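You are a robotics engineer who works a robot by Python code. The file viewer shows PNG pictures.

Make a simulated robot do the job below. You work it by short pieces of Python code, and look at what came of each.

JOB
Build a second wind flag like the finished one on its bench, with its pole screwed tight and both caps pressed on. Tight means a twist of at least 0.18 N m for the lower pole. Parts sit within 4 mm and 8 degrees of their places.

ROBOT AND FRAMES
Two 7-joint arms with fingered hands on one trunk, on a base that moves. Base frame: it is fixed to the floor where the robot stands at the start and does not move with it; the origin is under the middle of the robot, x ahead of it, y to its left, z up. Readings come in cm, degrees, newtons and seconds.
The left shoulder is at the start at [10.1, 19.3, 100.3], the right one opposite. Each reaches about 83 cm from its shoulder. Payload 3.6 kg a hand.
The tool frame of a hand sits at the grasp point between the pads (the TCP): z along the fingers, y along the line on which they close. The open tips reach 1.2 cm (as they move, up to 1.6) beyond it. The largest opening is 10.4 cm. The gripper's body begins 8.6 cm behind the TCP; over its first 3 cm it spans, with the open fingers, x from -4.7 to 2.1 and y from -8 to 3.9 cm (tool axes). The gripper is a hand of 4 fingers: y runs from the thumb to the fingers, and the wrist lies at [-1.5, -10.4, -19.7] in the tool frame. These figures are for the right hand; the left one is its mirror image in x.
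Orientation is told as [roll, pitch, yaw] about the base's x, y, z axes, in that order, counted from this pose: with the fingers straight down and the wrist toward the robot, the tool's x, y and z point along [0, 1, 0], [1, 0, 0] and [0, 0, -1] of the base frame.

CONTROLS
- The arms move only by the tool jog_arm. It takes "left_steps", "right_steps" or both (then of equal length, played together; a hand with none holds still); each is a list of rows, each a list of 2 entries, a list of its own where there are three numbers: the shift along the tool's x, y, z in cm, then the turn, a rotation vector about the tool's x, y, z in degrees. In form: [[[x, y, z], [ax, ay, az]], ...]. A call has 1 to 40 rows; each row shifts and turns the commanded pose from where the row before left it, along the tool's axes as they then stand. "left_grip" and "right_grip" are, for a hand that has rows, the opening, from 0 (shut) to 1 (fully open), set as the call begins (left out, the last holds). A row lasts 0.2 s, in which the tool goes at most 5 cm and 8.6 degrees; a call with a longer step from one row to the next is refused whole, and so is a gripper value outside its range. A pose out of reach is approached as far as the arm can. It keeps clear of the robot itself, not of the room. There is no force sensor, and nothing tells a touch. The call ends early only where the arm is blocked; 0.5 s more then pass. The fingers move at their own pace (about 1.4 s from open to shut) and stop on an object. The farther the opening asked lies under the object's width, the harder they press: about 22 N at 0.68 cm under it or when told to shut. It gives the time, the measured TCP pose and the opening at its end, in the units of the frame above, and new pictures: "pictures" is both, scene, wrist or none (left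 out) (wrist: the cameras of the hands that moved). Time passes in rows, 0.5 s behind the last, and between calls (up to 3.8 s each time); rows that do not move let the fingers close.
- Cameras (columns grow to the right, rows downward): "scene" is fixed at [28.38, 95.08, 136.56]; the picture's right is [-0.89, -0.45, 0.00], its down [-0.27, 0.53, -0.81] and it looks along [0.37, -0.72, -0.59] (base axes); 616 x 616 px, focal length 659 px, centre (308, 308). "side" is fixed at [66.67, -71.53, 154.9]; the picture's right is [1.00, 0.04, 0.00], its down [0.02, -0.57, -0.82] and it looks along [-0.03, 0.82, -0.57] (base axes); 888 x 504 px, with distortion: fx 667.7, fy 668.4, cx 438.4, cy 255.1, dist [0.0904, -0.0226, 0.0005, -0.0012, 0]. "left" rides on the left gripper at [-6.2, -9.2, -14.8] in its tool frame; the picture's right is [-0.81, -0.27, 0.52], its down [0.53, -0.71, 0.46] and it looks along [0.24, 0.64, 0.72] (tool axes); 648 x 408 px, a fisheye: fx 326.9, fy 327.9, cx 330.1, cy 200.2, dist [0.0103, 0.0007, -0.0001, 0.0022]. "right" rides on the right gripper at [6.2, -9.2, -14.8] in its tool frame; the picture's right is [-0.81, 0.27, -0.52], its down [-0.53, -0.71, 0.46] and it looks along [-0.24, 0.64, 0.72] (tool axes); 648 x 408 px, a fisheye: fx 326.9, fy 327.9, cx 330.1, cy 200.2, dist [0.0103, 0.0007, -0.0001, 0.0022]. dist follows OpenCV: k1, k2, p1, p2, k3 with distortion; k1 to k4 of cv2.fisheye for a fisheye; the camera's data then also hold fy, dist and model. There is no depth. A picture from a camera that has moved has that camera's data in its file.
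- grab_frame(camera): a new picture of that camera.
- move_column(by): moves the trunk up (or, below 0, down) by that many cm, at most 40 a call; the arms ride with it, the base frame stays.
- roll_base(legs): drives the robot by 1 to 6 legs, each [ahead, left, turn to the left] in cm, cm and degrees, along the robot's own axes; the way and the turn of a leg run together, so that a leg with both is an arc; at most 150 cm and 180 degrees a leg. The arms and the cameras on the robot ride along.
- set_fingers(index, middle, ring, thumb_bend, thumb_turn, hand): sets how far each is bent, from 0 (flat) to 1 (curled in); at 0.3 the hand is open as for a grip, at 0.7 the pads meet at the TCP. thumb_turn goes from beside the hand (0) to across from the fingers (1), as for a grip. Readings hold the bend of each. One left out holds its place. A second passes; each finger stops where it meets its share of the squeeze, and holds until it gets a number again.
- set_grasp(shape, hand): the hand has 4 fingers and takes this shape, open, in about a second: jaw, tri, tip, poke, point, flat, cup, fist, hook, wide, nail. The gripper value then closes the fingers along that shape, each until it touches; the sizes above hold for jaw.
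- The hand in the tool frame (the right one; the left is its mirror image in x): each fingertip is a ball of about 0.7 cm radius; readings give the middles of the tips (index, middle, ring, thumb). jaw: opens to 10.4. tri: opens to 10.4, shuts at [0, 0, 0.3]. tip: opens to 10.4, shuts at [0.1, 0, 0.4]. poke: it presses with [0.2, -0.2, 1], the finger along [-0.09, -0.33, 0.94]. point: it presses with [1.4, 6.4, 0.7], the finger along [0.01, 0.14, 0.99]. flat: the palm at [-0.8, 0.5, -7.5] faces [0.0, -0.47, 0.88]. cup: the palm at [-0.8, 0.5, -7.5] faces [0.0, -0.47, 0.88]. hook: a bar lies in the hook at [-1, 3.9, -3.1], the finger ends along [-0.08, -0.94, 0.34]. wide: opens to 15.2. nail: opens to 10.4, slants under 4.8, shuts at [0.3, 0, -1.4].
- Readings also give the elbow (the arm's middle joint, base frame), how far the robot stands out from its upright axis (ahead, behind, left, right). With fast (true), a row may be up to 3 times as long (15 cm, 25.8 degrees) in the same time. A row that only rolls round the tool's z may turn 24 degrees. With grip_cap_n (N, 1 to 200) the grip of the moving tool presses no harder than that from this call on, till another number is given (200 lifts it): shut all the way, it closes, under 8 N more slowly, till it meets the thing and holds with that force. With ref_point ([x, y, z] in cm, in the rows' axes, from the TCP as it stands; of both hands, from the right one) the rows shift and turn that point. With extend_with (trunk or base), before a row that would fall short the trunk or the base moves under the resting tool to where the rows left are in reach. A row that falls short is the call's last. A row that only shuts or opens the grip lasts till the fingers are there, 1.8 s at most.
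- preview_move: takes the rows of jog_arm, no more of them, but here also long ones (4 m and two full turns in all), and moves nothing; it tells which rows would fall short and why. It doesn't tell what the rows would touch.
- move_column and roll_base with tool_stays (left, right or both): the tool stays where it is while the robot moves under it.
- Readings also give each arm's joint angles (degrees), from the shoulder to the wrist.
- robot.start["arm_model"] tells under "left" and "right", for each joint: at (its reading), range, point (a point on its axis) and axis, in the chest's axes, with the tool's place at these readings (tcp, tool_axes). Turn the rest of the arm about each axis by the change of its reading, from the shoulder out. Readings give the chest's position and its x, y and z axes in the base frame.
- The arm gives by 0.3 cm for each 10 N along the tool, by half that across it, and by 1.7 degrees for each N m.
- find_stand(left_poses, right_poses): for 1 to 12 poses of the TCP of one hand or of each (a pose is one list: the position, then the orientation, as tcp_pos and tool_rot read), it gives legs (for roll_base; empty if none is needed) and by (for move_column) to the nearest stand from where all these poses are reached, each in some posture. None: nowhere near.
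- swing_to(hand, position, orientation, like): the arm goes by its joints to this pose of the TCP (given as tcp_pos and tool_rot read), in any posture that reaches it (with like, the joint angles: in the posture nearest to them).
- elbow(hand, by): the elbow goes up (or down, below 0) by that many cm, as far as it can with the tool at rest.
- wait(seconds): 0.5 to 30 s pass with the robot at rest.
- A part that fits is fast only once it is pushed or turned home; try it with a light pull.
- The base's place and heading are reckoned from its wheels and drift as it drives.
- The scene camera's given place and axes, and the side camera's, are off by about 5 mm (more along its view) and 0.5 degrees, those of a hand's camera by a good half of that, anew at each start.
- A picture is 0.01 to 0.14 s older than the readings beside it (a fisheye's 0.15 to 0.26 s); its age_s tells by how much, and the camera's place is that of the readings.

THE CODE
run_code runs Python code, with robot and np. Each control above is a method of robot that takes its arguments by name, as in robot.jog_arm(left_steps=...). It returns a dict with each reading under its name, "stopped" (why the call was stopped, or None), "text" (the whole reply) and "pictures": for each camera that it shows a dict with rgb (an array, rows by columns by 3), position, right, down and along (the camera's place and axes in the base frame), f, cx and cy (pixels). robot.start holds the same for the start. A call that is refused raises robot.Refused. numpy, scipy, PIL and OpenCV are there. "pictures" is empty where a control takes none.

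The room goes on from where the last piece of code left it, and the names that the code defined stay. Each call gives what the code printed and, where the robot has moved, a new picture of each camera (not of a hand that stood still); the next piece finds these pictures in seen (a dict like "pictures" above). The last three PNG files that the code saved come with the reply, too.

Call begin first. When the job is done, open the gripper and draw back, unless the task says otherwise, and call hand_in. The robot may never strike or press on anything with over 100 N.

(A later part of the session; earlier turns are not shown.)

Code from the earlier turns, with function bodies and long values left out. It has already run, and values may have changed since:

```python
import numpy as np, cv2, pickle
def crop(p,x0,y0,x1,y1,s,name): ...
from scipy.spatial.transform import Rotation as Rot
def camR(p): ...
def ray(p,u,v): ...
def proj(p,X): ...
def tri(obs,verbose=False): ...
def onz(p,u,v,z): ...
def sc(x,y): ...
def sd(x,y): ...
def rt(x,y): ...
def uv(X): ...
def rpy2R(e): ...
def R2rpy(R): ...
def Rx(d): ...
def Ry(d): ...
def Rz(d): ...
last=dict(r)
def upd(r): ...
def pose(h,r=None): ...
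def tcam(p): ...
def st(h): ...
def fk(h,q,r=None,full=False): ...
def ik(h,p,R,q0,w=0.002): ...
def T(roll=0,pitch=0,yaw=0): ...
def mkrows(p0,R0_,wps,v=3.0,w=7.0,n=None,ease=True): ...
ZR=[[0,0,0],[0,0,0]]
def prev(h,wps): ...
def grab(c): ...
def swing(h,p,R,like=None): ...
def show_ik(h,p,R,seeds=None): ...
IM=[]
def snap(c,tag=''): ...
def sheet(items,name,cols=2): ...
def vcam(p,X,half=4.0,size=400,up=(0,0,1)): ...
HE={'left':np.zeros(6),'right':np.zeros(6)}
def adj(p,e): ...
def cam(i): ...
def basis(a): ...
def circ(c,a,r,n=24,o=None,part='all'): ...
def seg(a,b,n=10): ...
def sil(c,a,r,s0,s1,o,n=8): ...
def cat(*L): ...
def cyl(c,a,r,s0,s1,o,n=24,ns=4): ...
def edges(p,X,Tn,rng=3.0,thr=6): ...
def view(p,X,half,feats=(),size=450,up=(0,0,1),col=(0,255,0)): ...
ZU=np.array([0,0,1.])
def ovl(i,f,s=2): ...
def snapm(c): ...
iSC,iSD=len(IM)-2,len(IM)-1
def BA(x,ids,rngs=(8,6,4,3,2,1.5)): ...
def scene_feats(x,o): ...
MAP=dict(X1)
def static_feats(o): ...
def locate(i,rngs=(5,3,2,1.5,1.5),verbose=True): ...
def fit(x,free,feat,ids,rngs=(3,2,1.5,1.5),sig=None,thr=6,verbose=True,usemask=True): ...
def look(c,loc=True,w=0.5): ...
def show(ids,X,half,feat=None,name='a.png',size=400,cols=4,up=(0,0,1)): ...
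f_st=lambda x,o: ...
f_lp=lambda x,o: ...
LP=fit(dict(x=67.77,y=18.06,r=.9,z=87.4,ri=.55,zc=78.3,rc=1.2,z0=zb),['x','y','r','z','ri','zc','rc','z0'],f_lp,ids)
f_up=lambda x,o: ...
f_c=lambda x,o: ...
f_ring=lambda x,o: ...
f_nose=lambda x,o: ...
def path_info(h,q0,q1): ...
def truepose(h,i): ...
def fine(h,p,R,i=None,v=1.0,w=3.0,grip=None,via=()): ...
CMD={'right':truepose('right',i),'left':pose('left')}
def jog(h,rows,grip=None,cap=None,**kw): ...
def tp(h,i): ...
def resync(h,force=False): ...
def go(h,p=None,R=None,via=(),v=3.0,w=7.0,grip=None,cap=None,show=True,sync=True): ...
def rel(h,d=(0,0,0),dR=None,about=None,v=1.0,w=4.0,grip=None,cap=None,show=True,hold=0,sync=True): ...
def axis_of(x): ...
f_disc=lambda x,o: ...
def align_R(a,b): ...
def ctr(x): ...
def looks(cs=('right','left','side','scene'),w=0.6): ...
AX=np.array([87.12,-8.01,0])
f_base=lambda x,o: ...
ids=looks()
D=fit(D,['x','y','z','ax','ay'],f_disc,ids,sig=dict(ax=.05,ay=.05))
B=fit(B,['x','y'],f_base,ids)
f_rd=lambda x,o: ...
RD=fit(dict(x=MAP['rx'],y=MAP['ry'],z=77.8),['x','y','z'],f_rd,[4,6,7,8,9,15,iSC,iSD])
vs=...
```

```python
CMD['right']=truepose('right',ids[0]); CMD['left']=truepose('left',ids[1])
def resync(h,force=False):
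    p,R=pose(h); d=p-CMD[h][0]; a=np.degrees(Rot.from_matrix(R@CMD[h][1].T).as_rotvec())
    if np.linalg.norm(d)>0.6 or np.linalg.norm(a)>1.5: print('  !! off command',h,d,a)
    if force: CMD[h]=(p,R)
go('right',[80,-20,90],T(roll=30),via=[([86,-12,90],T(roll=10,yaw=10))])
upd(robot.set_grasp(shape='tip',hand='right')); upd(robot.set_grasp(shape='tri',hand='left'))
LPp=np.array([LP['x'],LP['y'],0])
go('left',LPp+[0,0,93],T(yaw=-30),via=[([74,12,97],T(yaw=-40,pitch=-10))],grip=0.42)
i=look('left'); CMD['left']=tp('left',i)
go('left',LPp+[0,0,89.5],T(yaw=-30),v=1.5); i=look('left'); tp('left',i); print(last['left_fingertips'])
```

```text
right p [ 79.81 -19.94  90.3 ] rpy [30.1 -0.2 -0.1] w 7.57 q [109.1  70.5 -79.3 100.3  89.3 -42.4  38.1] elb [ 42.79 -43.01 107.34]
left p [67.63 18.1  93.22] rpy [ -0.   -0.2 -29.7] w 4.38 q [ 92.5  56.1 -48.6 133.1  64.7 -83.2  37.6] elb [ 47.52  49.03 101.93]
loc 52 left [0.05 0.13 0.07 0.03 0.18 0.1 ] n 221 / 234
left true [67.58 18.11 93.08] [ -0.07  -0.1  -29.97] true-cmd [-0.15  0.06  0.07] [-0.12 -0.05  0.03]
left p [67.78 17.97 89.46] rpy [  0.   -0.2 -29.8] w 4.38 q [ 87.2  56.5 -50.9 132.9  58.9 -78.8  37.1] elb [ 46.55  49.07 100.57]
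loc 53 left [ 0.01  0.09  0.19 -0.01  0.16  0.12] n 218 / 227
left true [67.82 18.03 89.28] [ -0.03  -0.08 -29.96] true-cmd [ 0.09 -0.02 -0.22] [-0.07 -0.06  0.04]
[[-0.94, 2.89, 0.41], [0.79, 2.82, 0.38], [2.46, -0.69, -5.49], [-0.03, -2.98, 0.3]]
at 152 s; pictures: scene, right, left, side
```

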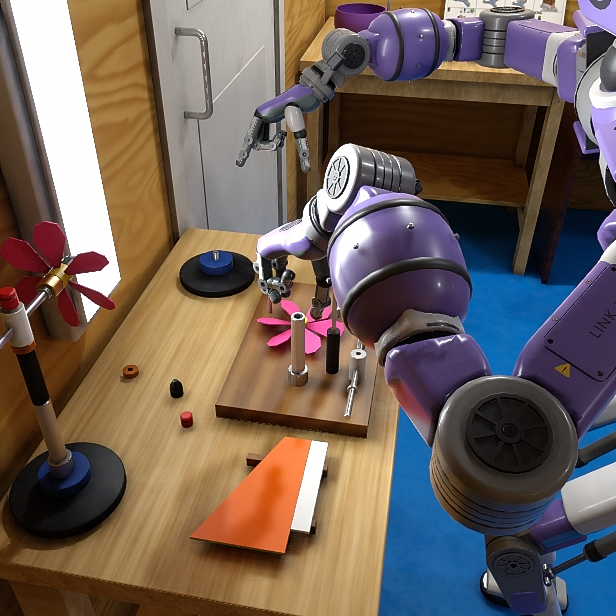

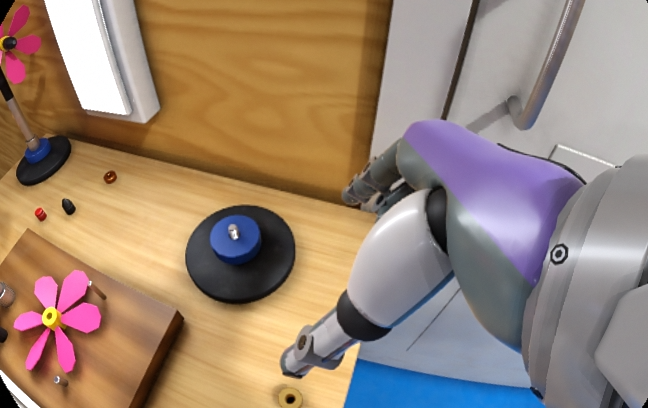

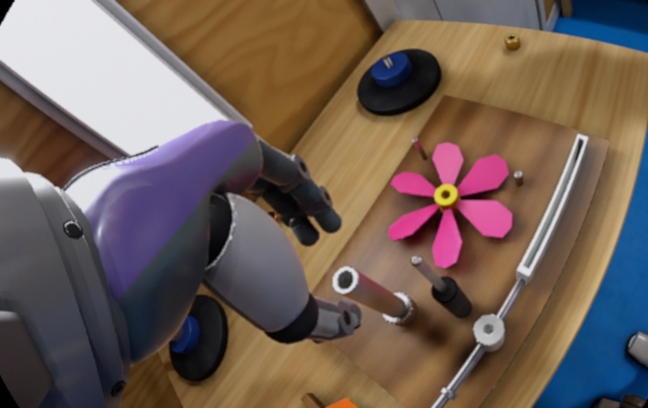

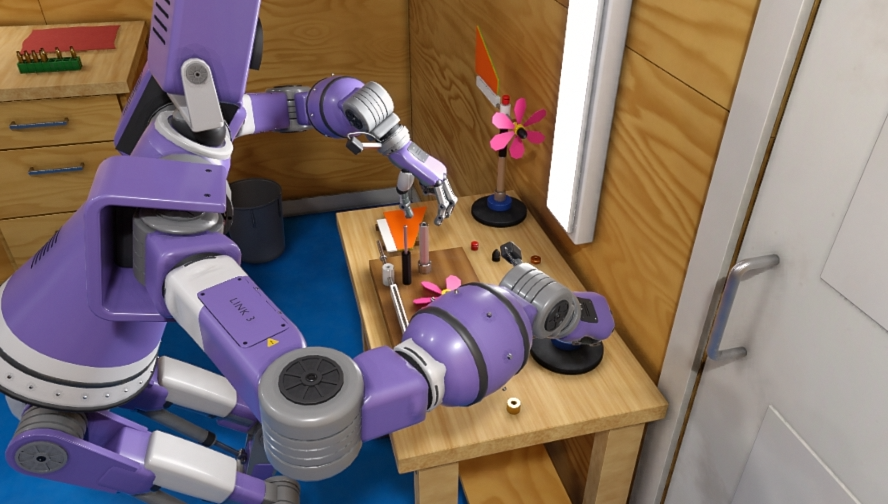

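```python
go('left',LPp+[0,0,86.0],T(yaw=-30),v=0.8,grip=0.3); i=look('left'); p,R=tp('left',i); print(last['left_fingertips'])
rel('left',LPp+[0,0,86.0]-p,v=0.2); i=look('left'); tp('left',i); i0=i
r=jog('left',[ZR],grip=0.0,cap=7); r=jog('left',[ZR]*5); print(r['left_gripper_width'],r['left_fingertips'])
ids=looks(('left','side','scene')); tp('left',ids[0])
def f_pole(x,o):
    a=axis_of(x); b=ctr(x)
    return cat(sil(b,a,.88,2.6,9,o,12),sil(b,a,1.29,0,2.15,o,4),circ(b,a,1.29,20,o,'near'),circ(b+a*2.16,a,1.29,16,o,'near'),circ(b+a*10.95,a,.88,16),circ(b+a*10.95,a,.555,12))
AXS=dict(ax=.03,ay=.03); P5=['x','y','z','ax','ay']
PL=fit(dict(x=LP['x'],y=LP['y'],z=76.48,ax=0,ay=0),P5,f_pole,ids,sig=AXS)
show([i0]+ids,[67.7,18,83],7,[lambda o:f_pole(PL,o)],size=450,cols=4)
```

```text
left p [67.73 18.11 86.01] rpy [  0.   -0.2 -29.8] w 3.08 q [ 83.6  57.6 -54.9 132.3  53.4 -73.6  37.4] elb [45.41 49.23 99.6 ]
loc 54 left [-0.11 -0.01  0.09 -0.03  0.19  0.07] n 187 / 201
left true [67.83 18.13 85.98] [ -0.08  -0.06 -29.92] true-cmd [ 0.1   0.08 -0.01] [-0.1  -0.01  0.08]
[[-0.87, 2.28, 0.39], [0.76, 2.37, 0.39], [2.46, -0.69, -5.49], [-0.03, -2.32, 0.22]]
left p [67.57 18.05 85.97] rpy [  0.   -0.2 -29.8] w 3.08 q [ 83.5  57.7 -54.9 132.7  53.3 -73.7  37.7] elb [45.41 49.23 99.6 ]
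loc 55 left [-0.12  0.02  0.03 -0.06  0.16  0.17] n 192 / 203
left true [67.63 18.13 85.97] [  0.01  -0.03 -29.96] true-cmd [ 0.    0.16 -0.05] [-0.01 -0.03  0.04]
0.83 [[-0.76, 0.6, 0.33], [0.92, 1.26, 0.4], [2.51, -0.57, -6.43], [-0.03, -1.47, 0.41]]
loc 56 left [-0.14  0.01  0.03 -0.06  0.17  0.17] n 191 / 203
left true [67.65 18.14 85.99] [  0.    -0.02 -29.97] true-cmd [ 0.02  0.17 -0.02] [-0.01 -0.01  0.03]
{'x': 67.615, 'y': 18.022, 'z': 76.58, 'ax': 0.011, 'ay': 0.024} sd [0.017, 0.013, 0.015, 0.003, 0.002] med 0.25 n 152 / 198
at 161 s; pictures: scene, left, side, a.png
```

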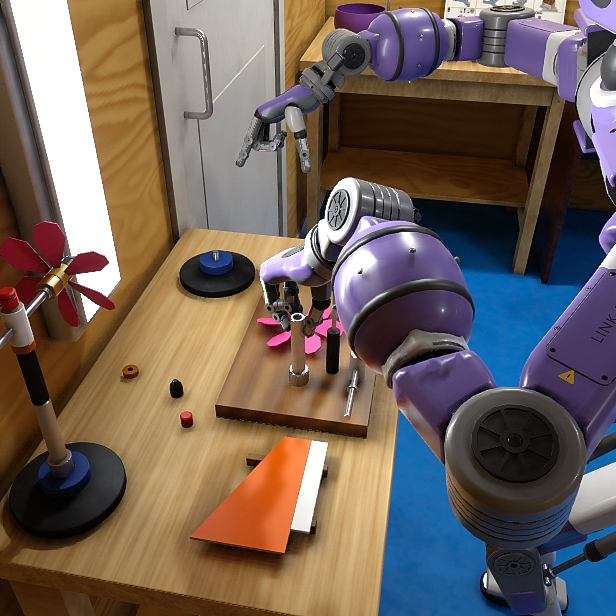

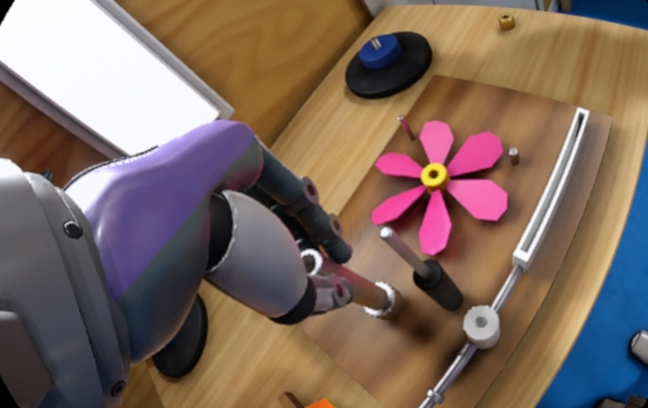

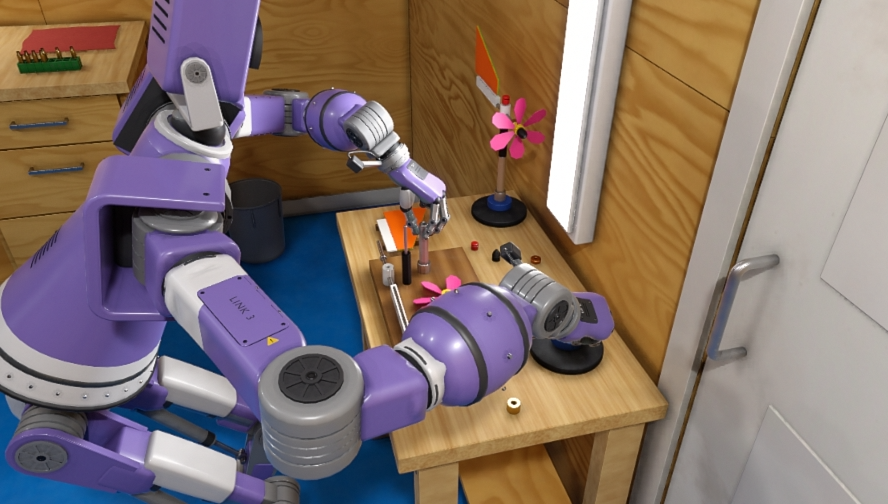

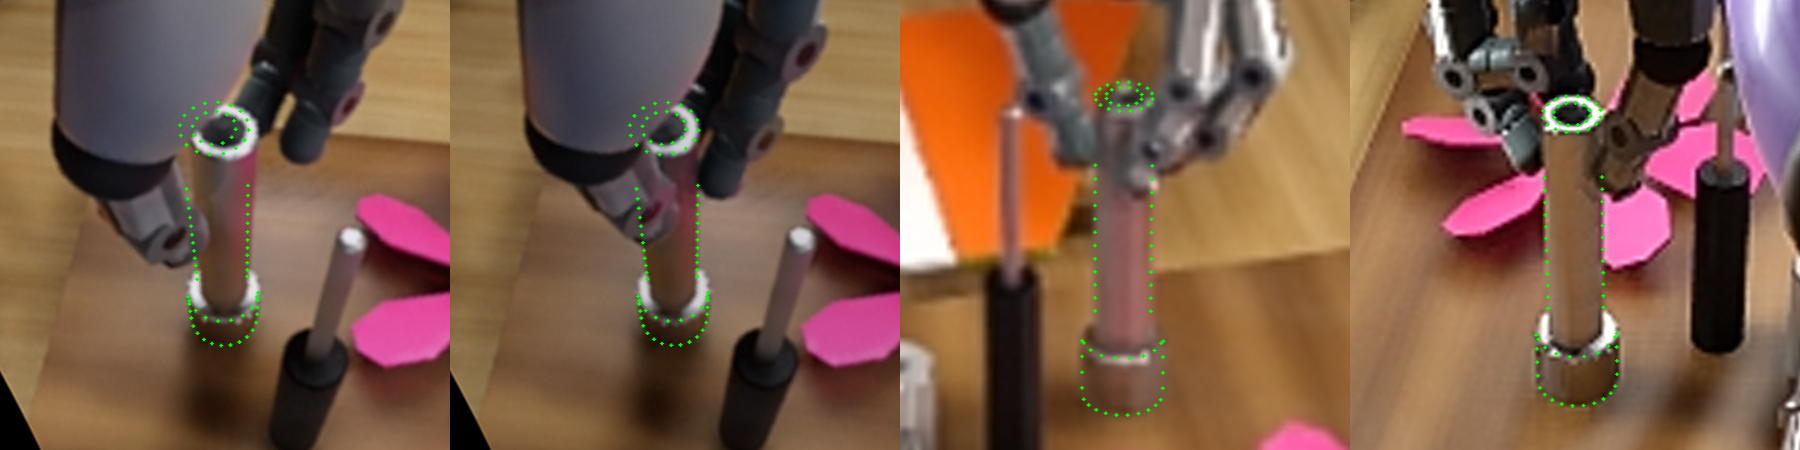

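```python
r=jog('left',[ZR]*3,grip=0.0,cap=10); print(r['left_gripper_width'],r['left_fingertips'])
rel('left',[0,-0.1,1.0],v=0.25)
ids=looks(('left','side','scene')); tp('left',ids[0]); print(last['left_fingertips'])
PL=fit(dict(PL,z=PL['z']+1),P5,f_pole,ids,sig=AXS,rngs=(5,3,2,1.5,1.5))
i1=ids
rel('left',[0,0,2.5],v=0.4)
ids=looks(('left','side','scene')); tp('left',ids[0]); print(last['left_fingertips'])
PL=fit(dict(PL,z=PL['z']+2.5),P5,f_pole,ids,sig=AXS,rngs=(5,3,2,1.5,1.5))
show(ids,[67.7,18,84],8.5,[lambda o:f_pole(PL,o)],size=550,cols=4)
```

```text
0.96 [[-0.82, 0.61, 0.22], [0.92, 1.26, 0.4], [2.51, -0.38, -6.48], [-0.03, -1.47, 0.41]]
left p [67.61 17.87 86.85] rpy [  0.   -0.2 -29.8] w 0.93 q [ 84.8  57.4 -54.2 132.8  54.7 -75.1  37.7] elb [45.73 49.53 99.97]
loc 59 left [-0.1   0.1   0.11  0.06  0.23  0.01] n 205 / 218
left true [67.67 17.93 86.72] [ -0.17  -0.12 -29.95] true-cmd [ 0.05  0.06 -0.29] [-0.21 -0.02  0.05]
[[-0.82, 0.61, 0.22], [0.92, 1.26, 0.4], [2.51, -0.38, -6.48], [-0.03, -1.47, 0.41]]
{'x': 67.395, 'y': 17.976, 'z': 77.558, 'ax': 0.041, 'ay': 0.024} sd [0.016, 0.014, 0.016, 0.003, 0.002] med 0.25 n 150 / 198
left p [67.65 17.9  89.48] rpy [  0.   -0.2 -29.8] w 0.89 q [ 88.   56.8 -52.2 133.2  58.7 -78.4  37.9] elb [ 46.65  49.09 100.6 ]
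loc 62 left [-0.01  0.2   0.27  0.06  0.15 -0.01] n 212 / 223
left true [67.75 18.01 89.17] [ -0.13  -0.17 -29.89] true-cmd [ 0.13  0.14 -0.35] [-0.19 -0.08  0.11]
[[-0.8, 0.48, 0.34], [0.81, 1.09, 0.31], [2.51, -0.38, -6.48], [-0.03, -1.47, 0.41]]
{'x': 67.57, 'y': 17.799, 'z': 80.105, 'ax': 0.022, 'ay': 0.036} sd [0.014, 0.013, 0.015, 0.002, 0.002] med 0.26 n 149 / 203
at 169 s; pictures: scene, left, side, a.png
```

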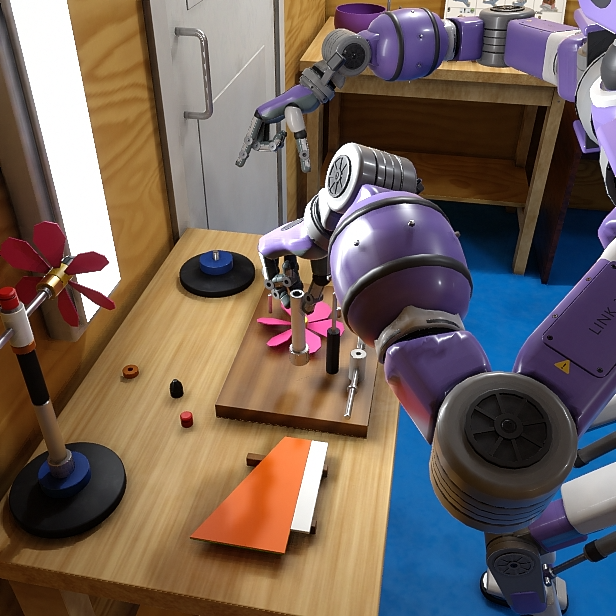

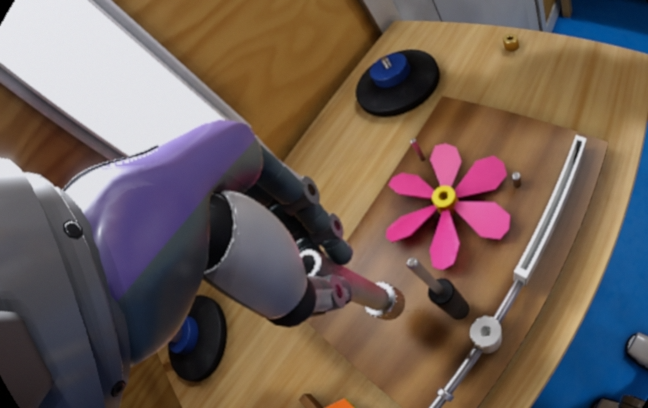

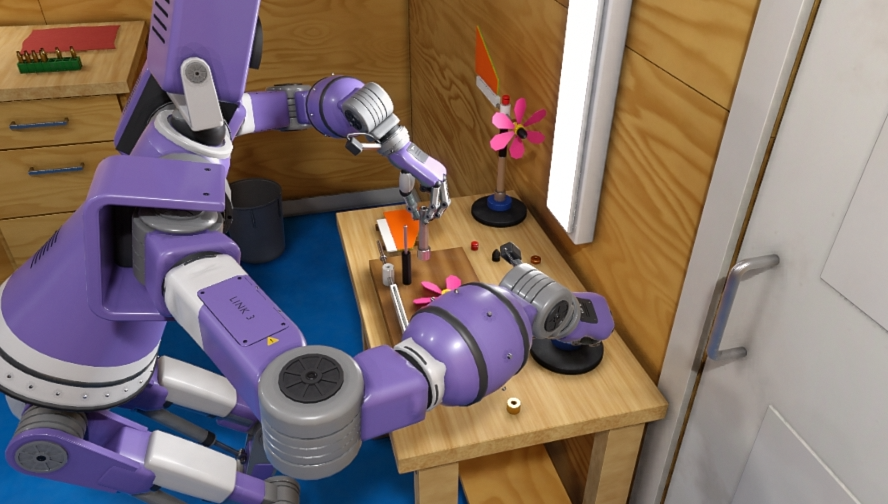

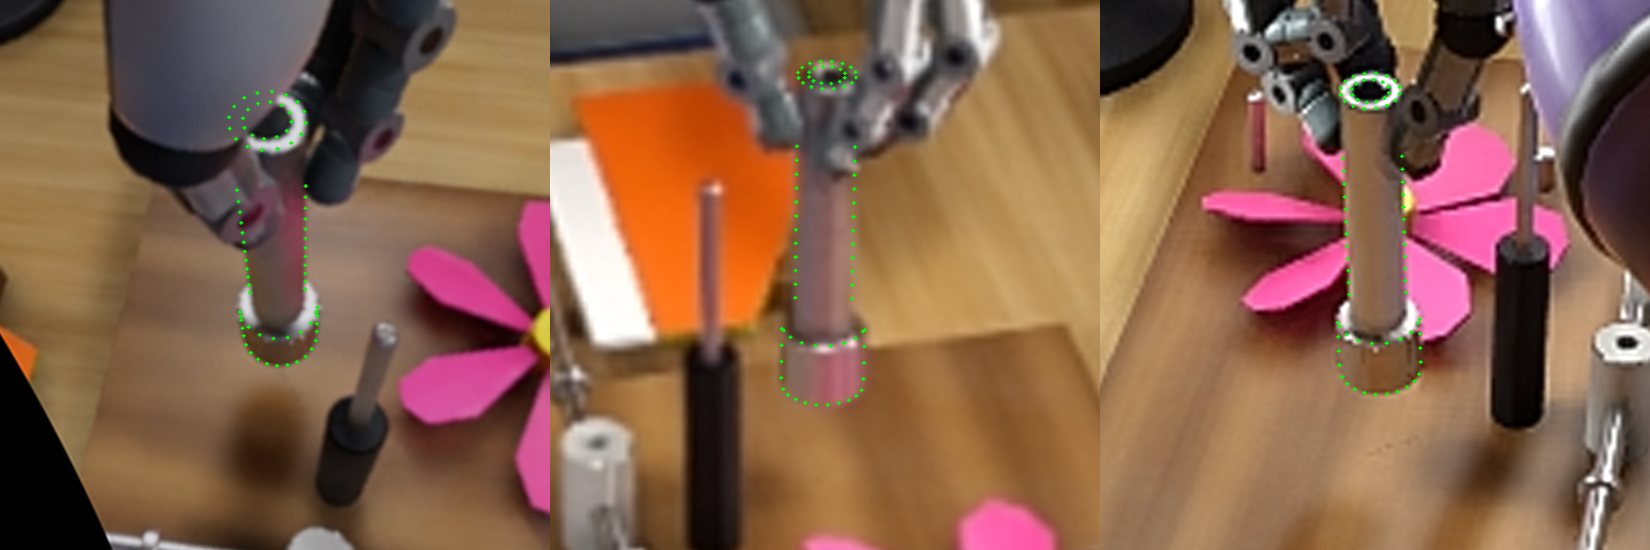

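```python
sheet([ovl(i,static_feats)[:, 536:] for i in (56,59,62,53)],'a.png')
for i in (53,55,56,59,62): print(i,IM[i]['hands']['left'][0],R2rpy(IM[i]['hands']['left'][1]),IM[i]['position'],cam(i)['position'])
```

```text
53 [67.76 18.01 89.49] [  0.   -0.2 -29.8] [ 56.5   17.34 104.35] [ 56.71  16.82 104.2 ]
55 [67.57 18.06 85.96] [  0.   -0.2 -29.8] [ 56.33  17.22 100.63] [ 56.55  16.74 100.7 ]
56 [67.58 18.06 85.98] [  0.   -0.2 -29.8] [ 56.33  17.21 100.64] [ 56.55  16.74 100.72]
59 [67.61 17.86 86.83] [  0.   -0.2 -29.8] [ 56.37  17.1  101.71] [ 56.59  16.66 101.67]
62 [67.65 17.91 89.47] [  0.   -0.2 -29.8] [ 56.36  17.03 104.45] [ 56.6   16.61 104.21]
at 169 s; pictures: a.png
```

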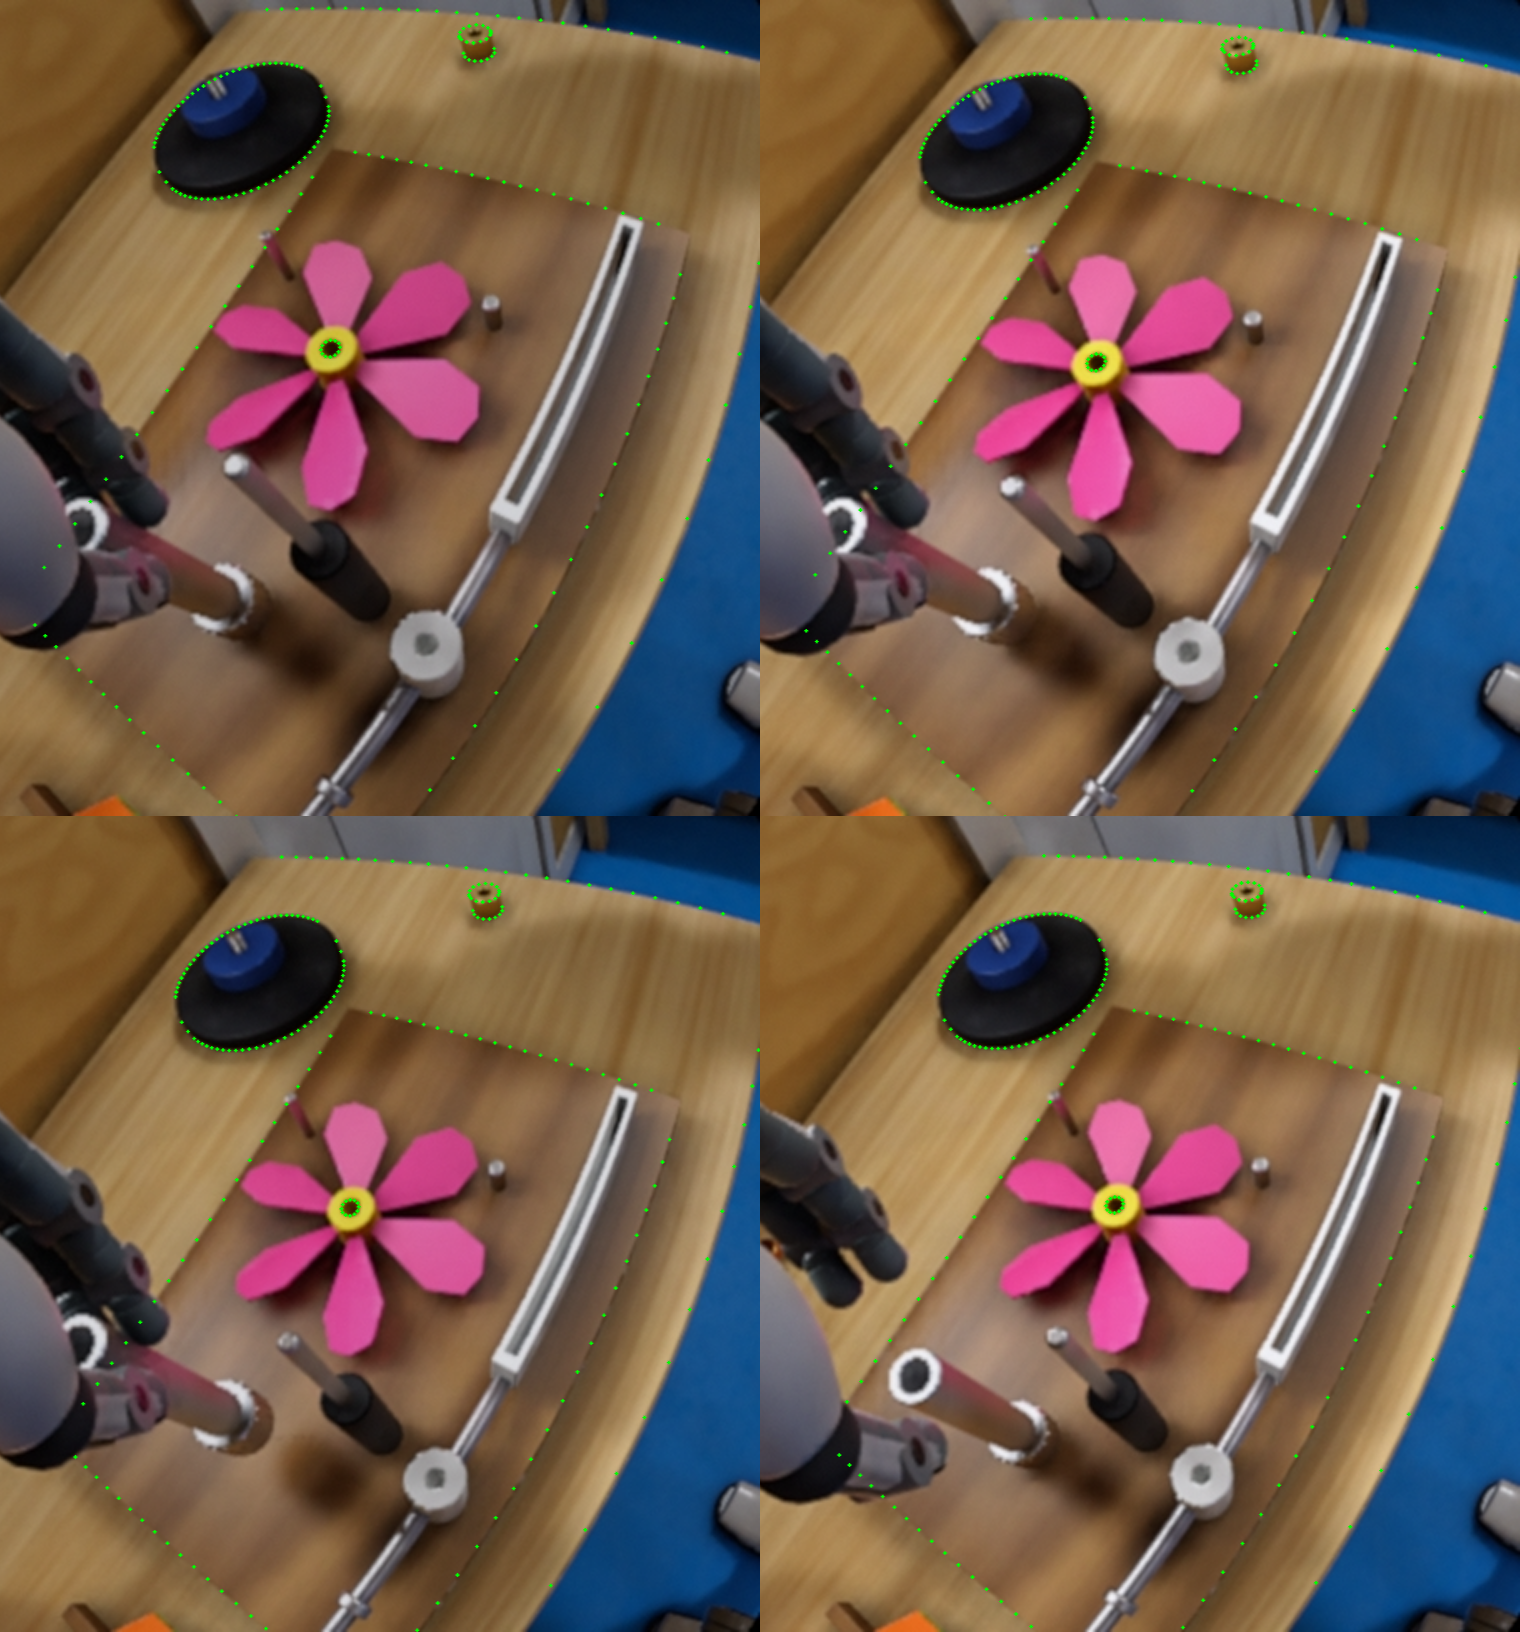

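```python
NOM={}
for h in ('left','right'):
    L=[(p['hands'][h][1].T@(p['position']-p['hands'][h][0]),p['hands'][h][1].T@camR(p).T) for p in IM if p['cam']==h and 'hands' in p]
    t_=np.mean([a for a,b in L],0); Rm=Rot.from_matrix([b for a,b in L]).mean().as_matrix(); print(h,t_,np.std([a for a,b in L],0),Rm.T.round(3).tolist())
    NOM[h]=(np.array([6.2 if h=='right' else -6.2,-9.2,-14.8])*0.5+t_*0.5,Rm)
def truepose(h,i):
    c=cam(i); t_,Rm=NOM[h]; t2=t_+Rm@HE[h][:3]; R2=Rm@Rot.from_rotvec(np.radians(HE[h][3:])).as_matrix()
    R=camR(c).T@R2.T; return c['position']-R@t2,R
for i in (52,53,54,55,56,59,62): print(i,truepose('left',i)[0],R2rpy(truepose('left',i)[1]))
for i in (28,29,30,31,33,36,40,44,48): print(i,truepose('right',i)[0],R2rpy(truepose('right',i)[1]))
print(CMD['left'][0])
```

```text
left [ -6.23  -9.35 -14.84] [0.08 0.05 0.09] [[-0.81, -0.275, 0.517], [0.533, -0.713, 0.455], [0.244, 0.645, 0.725]]
right [  6.23  -9.18 -14.98] [0.08 0.11 0.08] [[-0.81, 0.275, -0.518], [-0.533, -0.714, 0.455], [-0.244, 0.644, 0.725]]
52 [67.63 18.2  93.07] [ -0.06  -0.05 -29.92]
53 [67.74 18.11 89.35] [ -0.09  -0.11 -29.93]
54 [67.72 18.07 85.85] [ -0.07  -0.08 -29.92]
55 [67.57 18.03 85.85] [ -0.07  -0.09 -29.92]
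56 [67.58 18.03 85.87] [ -0.07  -0.09 -29.93]
59 [67.62 17.95 86.82] [ -0.08  -0.1  -29.95]
62 [67.62 17.89 89.35] [ -0.08  -0.09 -29.95]
28 [ 65.98 -15.84  75.8 ] [-0.16  0.22 -0.19]
29 [ 66.07 -15.71  75.61] [-0.17  0.2  -0.2 ]
30 [ 66.24 -15.74  75.56] [-0.34  0.3  -0.15]
31 [ 66.1  -15.64  78.56] [-0.26  0.18 -0.2 ]
33 [87.3  -7.85 82.68] [ 0.21  0.11 15.35]
36 [87.64 -8.31 81.25] [ 3.35 -0.28 15.3 ]
40 [87.6  -8.28 80.56] [ 3.35 -0.16 15.29]
44 [87.68 -8.21 77.77] [ 3.19 -0.43 15.37]
48 [87.58 -8.24 85.65] [ 3.06 -0.18 15.36]
[67.63 17.87 89.52]
at 169 s; pictures: none, as the robot has not moved
```

```python
CMD['left']=truepose('left',62); CMD['right']=(CMD['right'][0]+CMD['right'][1]@np.zeros(3),CMD['right'][1])
i=look('right'); CMD['right']=tp('right',i)
RH=T(roll=40)
go('right',[87.13,-11.9,78.0],RH,via=[([87,-14,83],RH)],v=2,grip=0.68)
ids=looks(('right','side','scene')); p,R=tp('right',ids[0]); tips=np.array(last['right_fingertips'])@R.T+p; print(tips)
show(ids,[87,-11,78],8,[tips],size=550,cols=3)
```

```text
loc 65 right [ 0.11  0.01 -0.11 -0.03  0.01  0.2 ] n 158 / 172
right true [ 79.81 -20.03  90.25] [30.21 -0.04 -0.38] true-cmd [-0.19 -0.03  0.25] [ 0.21 -0.04 -0.38]
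right p [ 87.15 -11.66  77.63] rpy [40.1 -0.4  0.6] w 6.9 q [ 95.7  48.  -80.   74.7 100.9 -26.   22.2] elb [ 50.51 -35.84  99.71]
loc 66 right [ 0.26  0.06 -0.06 -0.02 -0.12  0.12] n 94 / 101
right true [ 87.11 -11.75  77.83] [40.16 -0.23  0.37] true-cmd [-0.02  0.15 -0.17] [ 0.16 -0.23  0.37]
[[ 91.32 -11.45  77.55]
 [ 86.87 -15.43  80.85]
 [ 86.5  -17.29  80.5 ]
 [ 82.85 -11.62  77.59]]
at 175 s; pictures: scene, right, side, a.png
```

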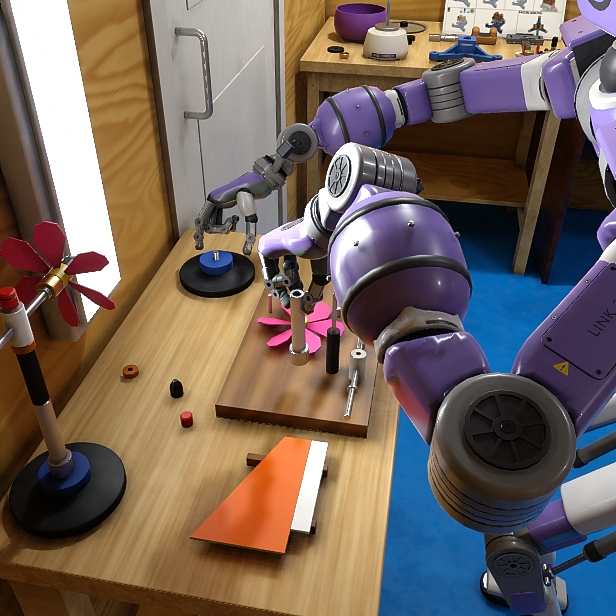

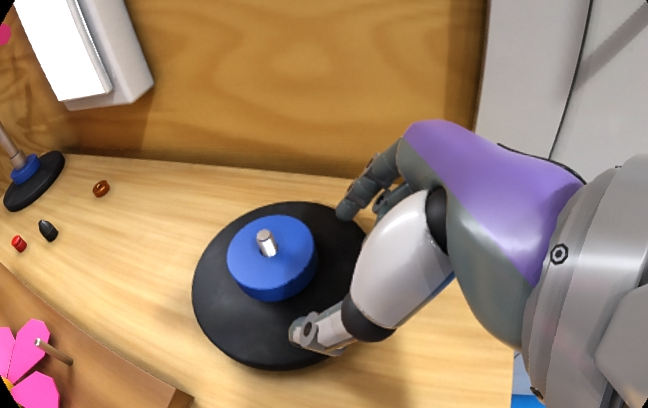

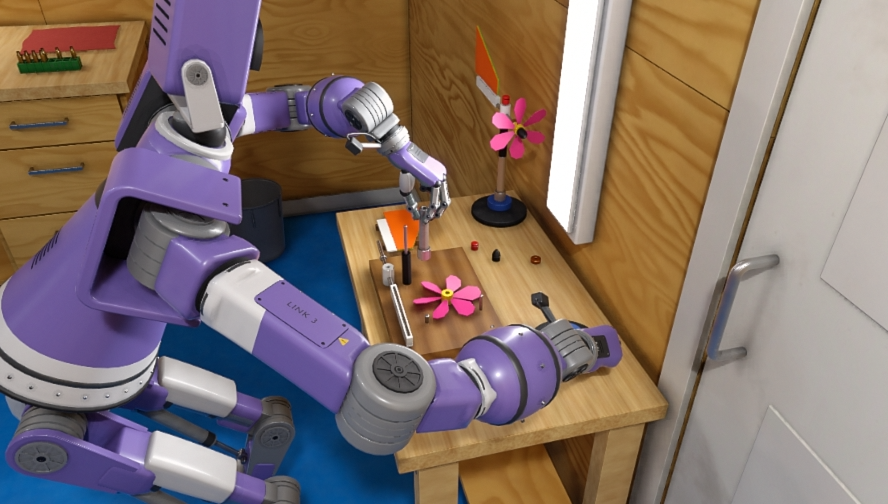

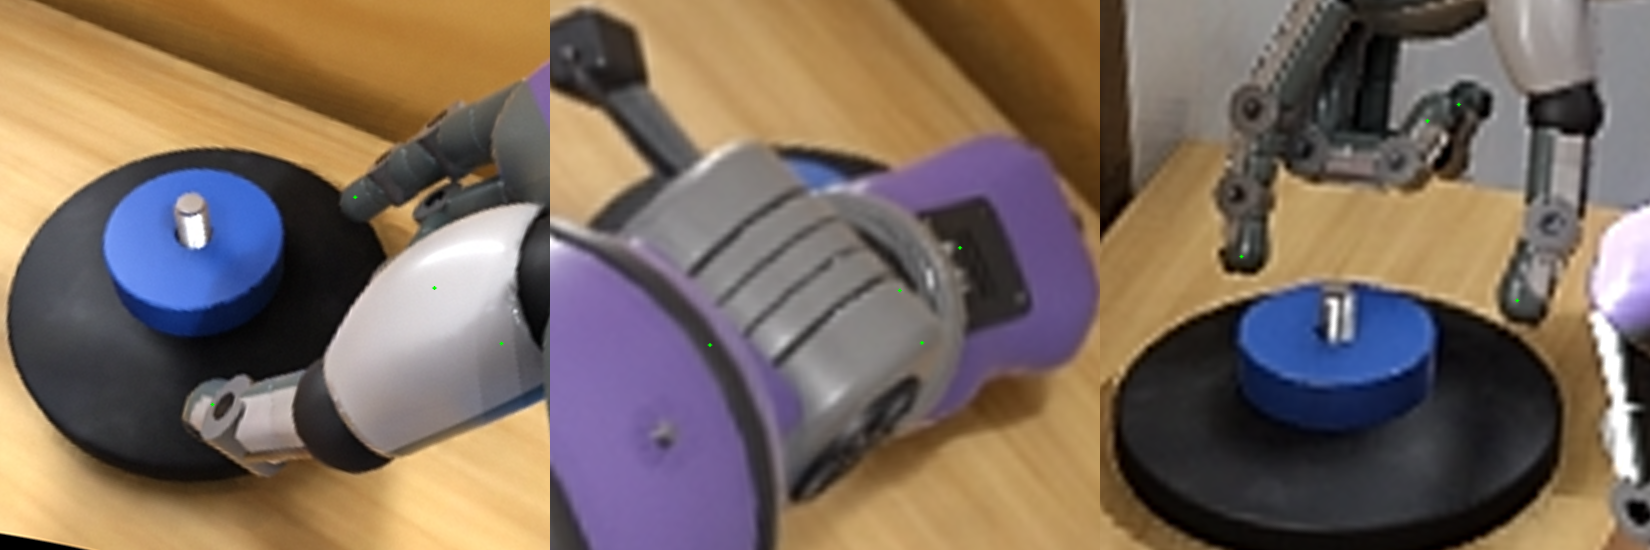

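```python
CMD['right']=(p,R)
rel('right',[0,0.3,-0.9],v=0.3,show=False); i=look('right'); tp('right',i)
for k in range(3):
    rel('right',[0,0,-0.25],v=0.15,show=False); i=look('right'); p,R=tp('right',i); print(last['right_fingertips'])
iRh=i
go('left',AX+[0,0,90.2],T(yaw=-10),via=[([71,17,92.5],T(yaw=-30)),([84,-4,92.5],T(yaw=-15))],v=2,w=5)
ids=looks(); tp('left',ids[1])
```

```text
loc 69 right [ 0.1   0.11 -0.08 -0.1  -0.07  0.2 ] n 88 / 96
right true [ 87.17 -11.52  77.07] [40.18 -0.15  0.41] true-cmd [ 0.05 -0.07  0.14] [0.01 0.08 0.03]
loc 70 right [ 0.17  0.01 -0.01  0.05 -0.03  0.1 ] n 85 / 96
right true [ 87.17 -11.53  76.79] [40.2  -0.2   0.37] true-cmd [ 0.06 -0.08  0.11] [ 0.04  0.03 -0.01]
[[0.01, 4.21, 0.4], [-0.87, -0.25, -4.68], [-2.51, -0.64, -5.62], [-0.02, -4.26, 0.27]]
loc 71 right [ 0.16  0.01  0.01  0.03 -0.05  0.1 ] n 85 / 94
right true [ 87.17 -11.55  76.73] [40.3  -0.07  0.35] true-cmd [ 0.06 -0.11  0.3 ] [ 0.14  0.16 -0.02]
[[0.01, 4.21, 0.4], [-0.87, -0.25, -4.68], [-2.51, -0.64, -5.62], [0.11, -4.26, 0.27]]
loc 72 right [ 0.19  0.03  0.06 -0.02 -0.14  0.04] n 85 / 94
right true [ 87.22 -11.54  76.74] [40.48 -0.08  0.29] true-cmd [ 0.11 -0.09  0.56] [ 0.31  0.16 -0.08]
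[[0.01, 4.21, 0.4], [-0.87, -0.25, -4.68], [-2.51, -0.64, -5.62], [0.11, -4.45, 0.28]]
left p [87.17 -8.08 90.38] rpy [-0.2  0.1 -9.8] w 0.89 q [112.8  -5.6 -71.1  57.6  42.7 -76.8  50.4] elb [ 60.57  18.19 105.69]
loc 73 right [ 0.11  0.05 -0.01 -0.04 -0.06  0.17] n 77 / 91
loc 74 left [ 0.1   0.05  0.17 -0.04  0.09 -0.1 ] n 51 / 74
left true [87.06 -8.14 90.22] [-0.2   0.16 -9.81] true-cmd [-0.06 -0.12  0.02] [-0.17  0.19  0.19]
at 186 s; pictures: scene, right, left, side
```

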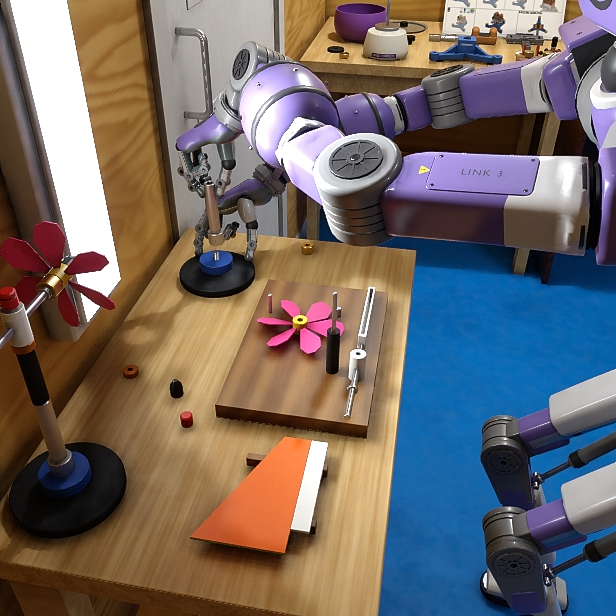

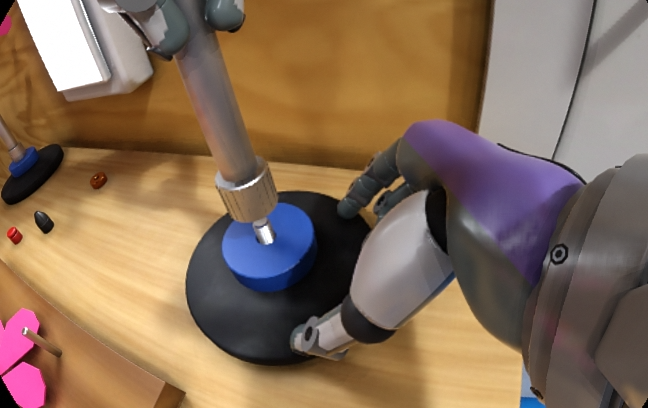

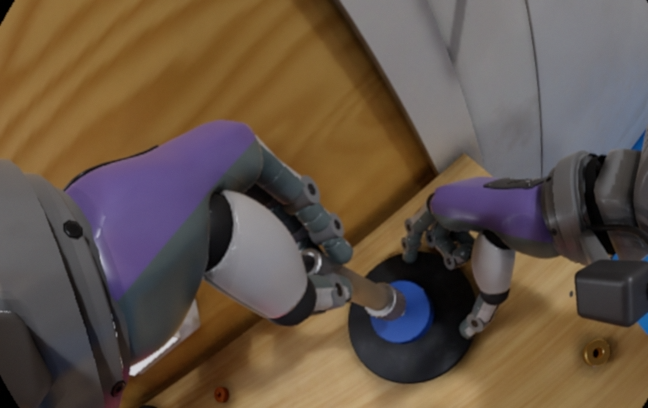

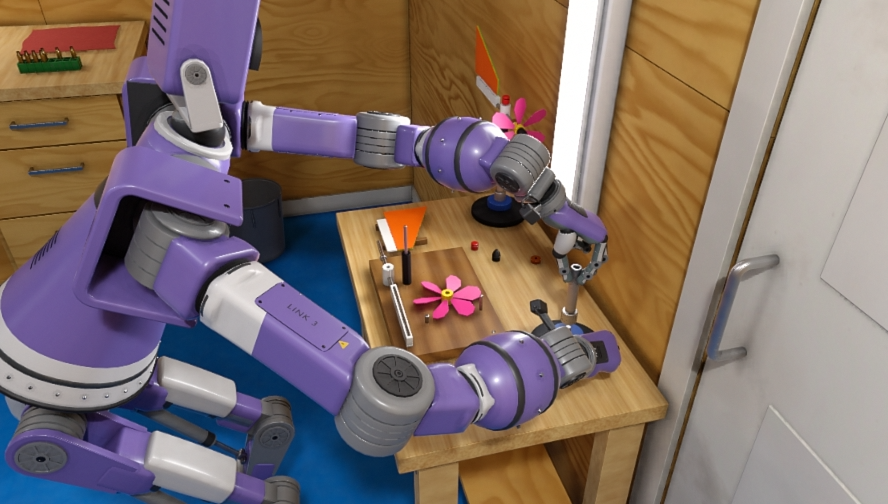

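```python
PL=fit(dict(x=87.1,y=-8.2,z=80.9,ax=.01,ay=.04),P5,f_pole,ids,sig=AXS,rngs=(7,5,3,2,1.5,1.5))
for s in ([ids[0],ids[3]],[ids[0],ids[1]],ids[1:]): fit(PL,P5,f_pole,s,sig=AXS,rngs=(2,1.5))
B=fit(B,['x','y'],f_base,ids); D=fit(D,P5,f_disc,ids,sig=AXS)
f_st2=lambda x,o:cat(sil([x['x'],x['y'],0],ZU,.5,78,79.2,o,5),circ([x['x'],x['y'],79.29],ZU,.5,16))
fit(dict(x=87.13,y=-8.02),['x','y'],f_st2,[48,66,72])
show(ids,[87.1,-8,83],7,[lambda o:f_pole(PL,o),lambda o:f_st2(B,o)],size=700,cols=2)
```

```text
{'x': 86.845, 'y': -8.332, 'z': 80.956, 'ax': 0.021, 'ay': 0.039} sd [0.012, 0.011, 0.012, 0.002, 0.002] med 0.27 n 175 / 247
{'x': 86.837, 'y': -8.307, 'z': 80.944, 'ax': 0.023, 'ay': 0.03} sd [0.016, 0.016, 0.016, 0.003, 0.003] med 0.3 n 93 / 126
{'x': 86.804, 'y': -8.358, 'z': 81.002, 'ax': 0.024, 'ay': 0.039} sd [0.02, 0.017, 0.025, 0.003, 0.002] med 0.4 n 60 / 96
{'x': 86.858, 'y': -8.325, 'z': 80.94, 'ax': 0.019, 'ay': 0.04} sd [0.015, 0.015, 0.015, 0.002, 0.002] med 0.25 n 149 / 197
{'x': 87.134, 'y': -8.016} sd [0.007, 0.01] med 0.13 n 149 / 184
{'x': 87.15, 'y': -7.982, 'z': 77.799, 'ax': -0.008, 'ay': -0.001} sd [0.008, 0.007, 0.012, 0.005, 0.005] med 0.25 n 212 / 263
{'x': 87.098, 'y': -8.066} sd [0.01, 0.009] med 0.59 n 34 / 68
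at 186 s; pictures: a.png
```

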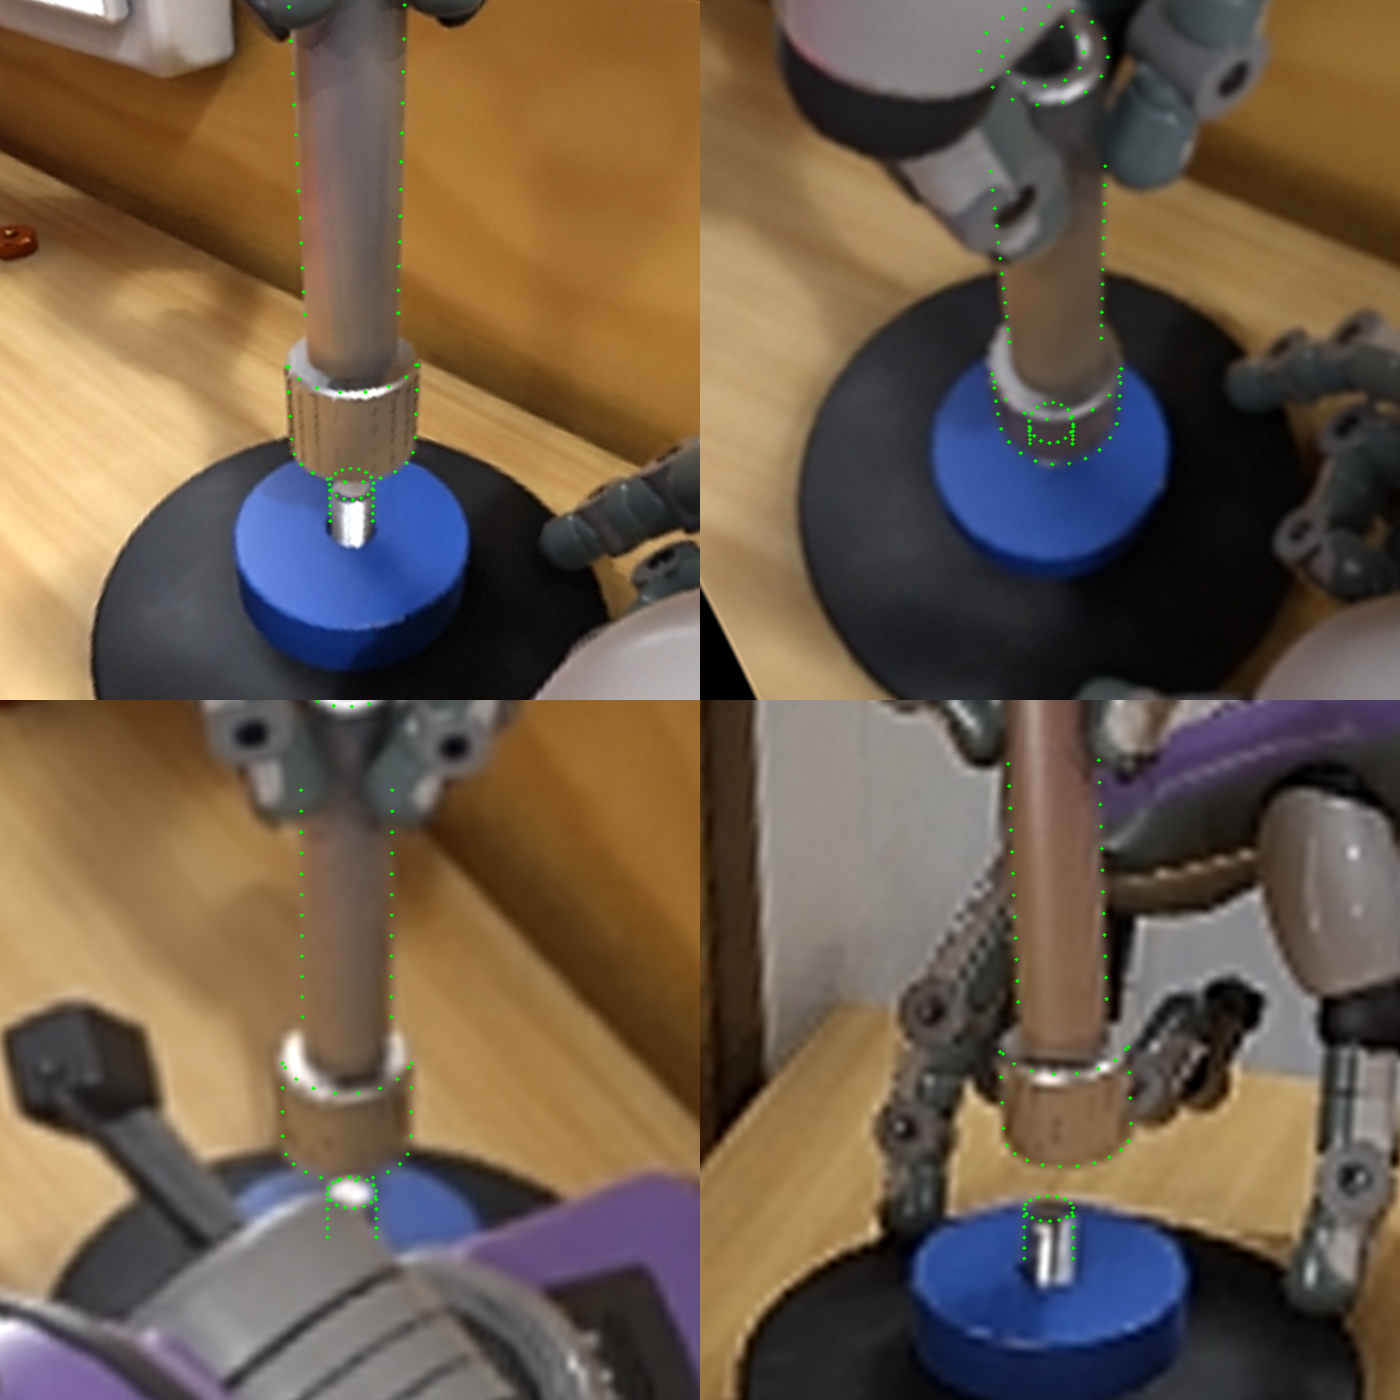

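```python
AX=np.array([87.13,-8.02,0])
b=ctr(PL); rel('left',AX+[0,0,79.65]-b,align_R(axis_of(PL),ZU),about=b,v=0.4,w=1)
ids=looks(); PL=fit(dict(x=AX[0],y=AX[1],z=79.65,ax=0,ay=0),P5,f_pole,ids,sig=AXS,rngs=(4,3,2,1.5,1.5))
b=ctr(PL); rel('left',AX+[0,0,79.55]-b,align_R(axis_of(PL),ZU),about=b,v=0.2,w=1)
ids=looks(); PL=fit(dict(x=AX[0],y=AX[1],z=79.55,ax=0,ay=0),P5,f_pole,ids,sig=AXS,rngs=(3,2,1.5,1.5)); tp('left',ids[1])
show(ids,[87.1,-8,80],3,[lambda o:f_pole(PL,o)],size=450,cols=4)
```

```text
left p [87.21 -8.02 89.26] rpy [ 2.4 -0.9 -9.8] w 0.89 q [116.4  -5.3 -81.5  57.4  48.1 -73.   54.9] elb [ 60.7   18.55 106.98]
loc 77 right [ 0.13  0.04 -0.05 -0.   -0.18  0.17] n 82 / 94
loc 78 left [ 0.14 -0.02  0.12 -0.03  0.18 -0.23] n 57 / 73
{'x': 87.088, 'y': -7.996, 'z': 79.674, 'ax': 0.0, 'ay': 0.001} sd [0.01, 0.01, 0.008, 0.002, 0.002] med 0.36 n 185 / 260
left p [87.19 -8.18 88.96] rpy [ 2.4 -0.9 -9.8] w 0.89 q [117.5  -5.2 -83.7  57.3  49.9 -71.9  55.7] elb [ 60.64  18.63 107.47]
loc 81 right [ 0.18  0.07 -0.12  0.02 -0.11  0.1 ] n 83 / 93
loc 82 left [ 0.17  0.06  0.18 -0.08  0.25 -0.1 ] n 55 / 70
{'x': 87.112, 'y': -8.008, 'z': 79.509, 'ax': -0.0, 'ay': 0.003} sd [0.011, 0.011, 0.008, 0.002, 0.002] med 0.37 n 188 / 270
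left true [87.11 -8.15 88.79] [ 2.22 -0.72 -9.83] true-cmd [-0.14 -0.06  0.01] [-0.21  0.14  0.18]
at 190 s; pictures: scene, left, side, a.png
```

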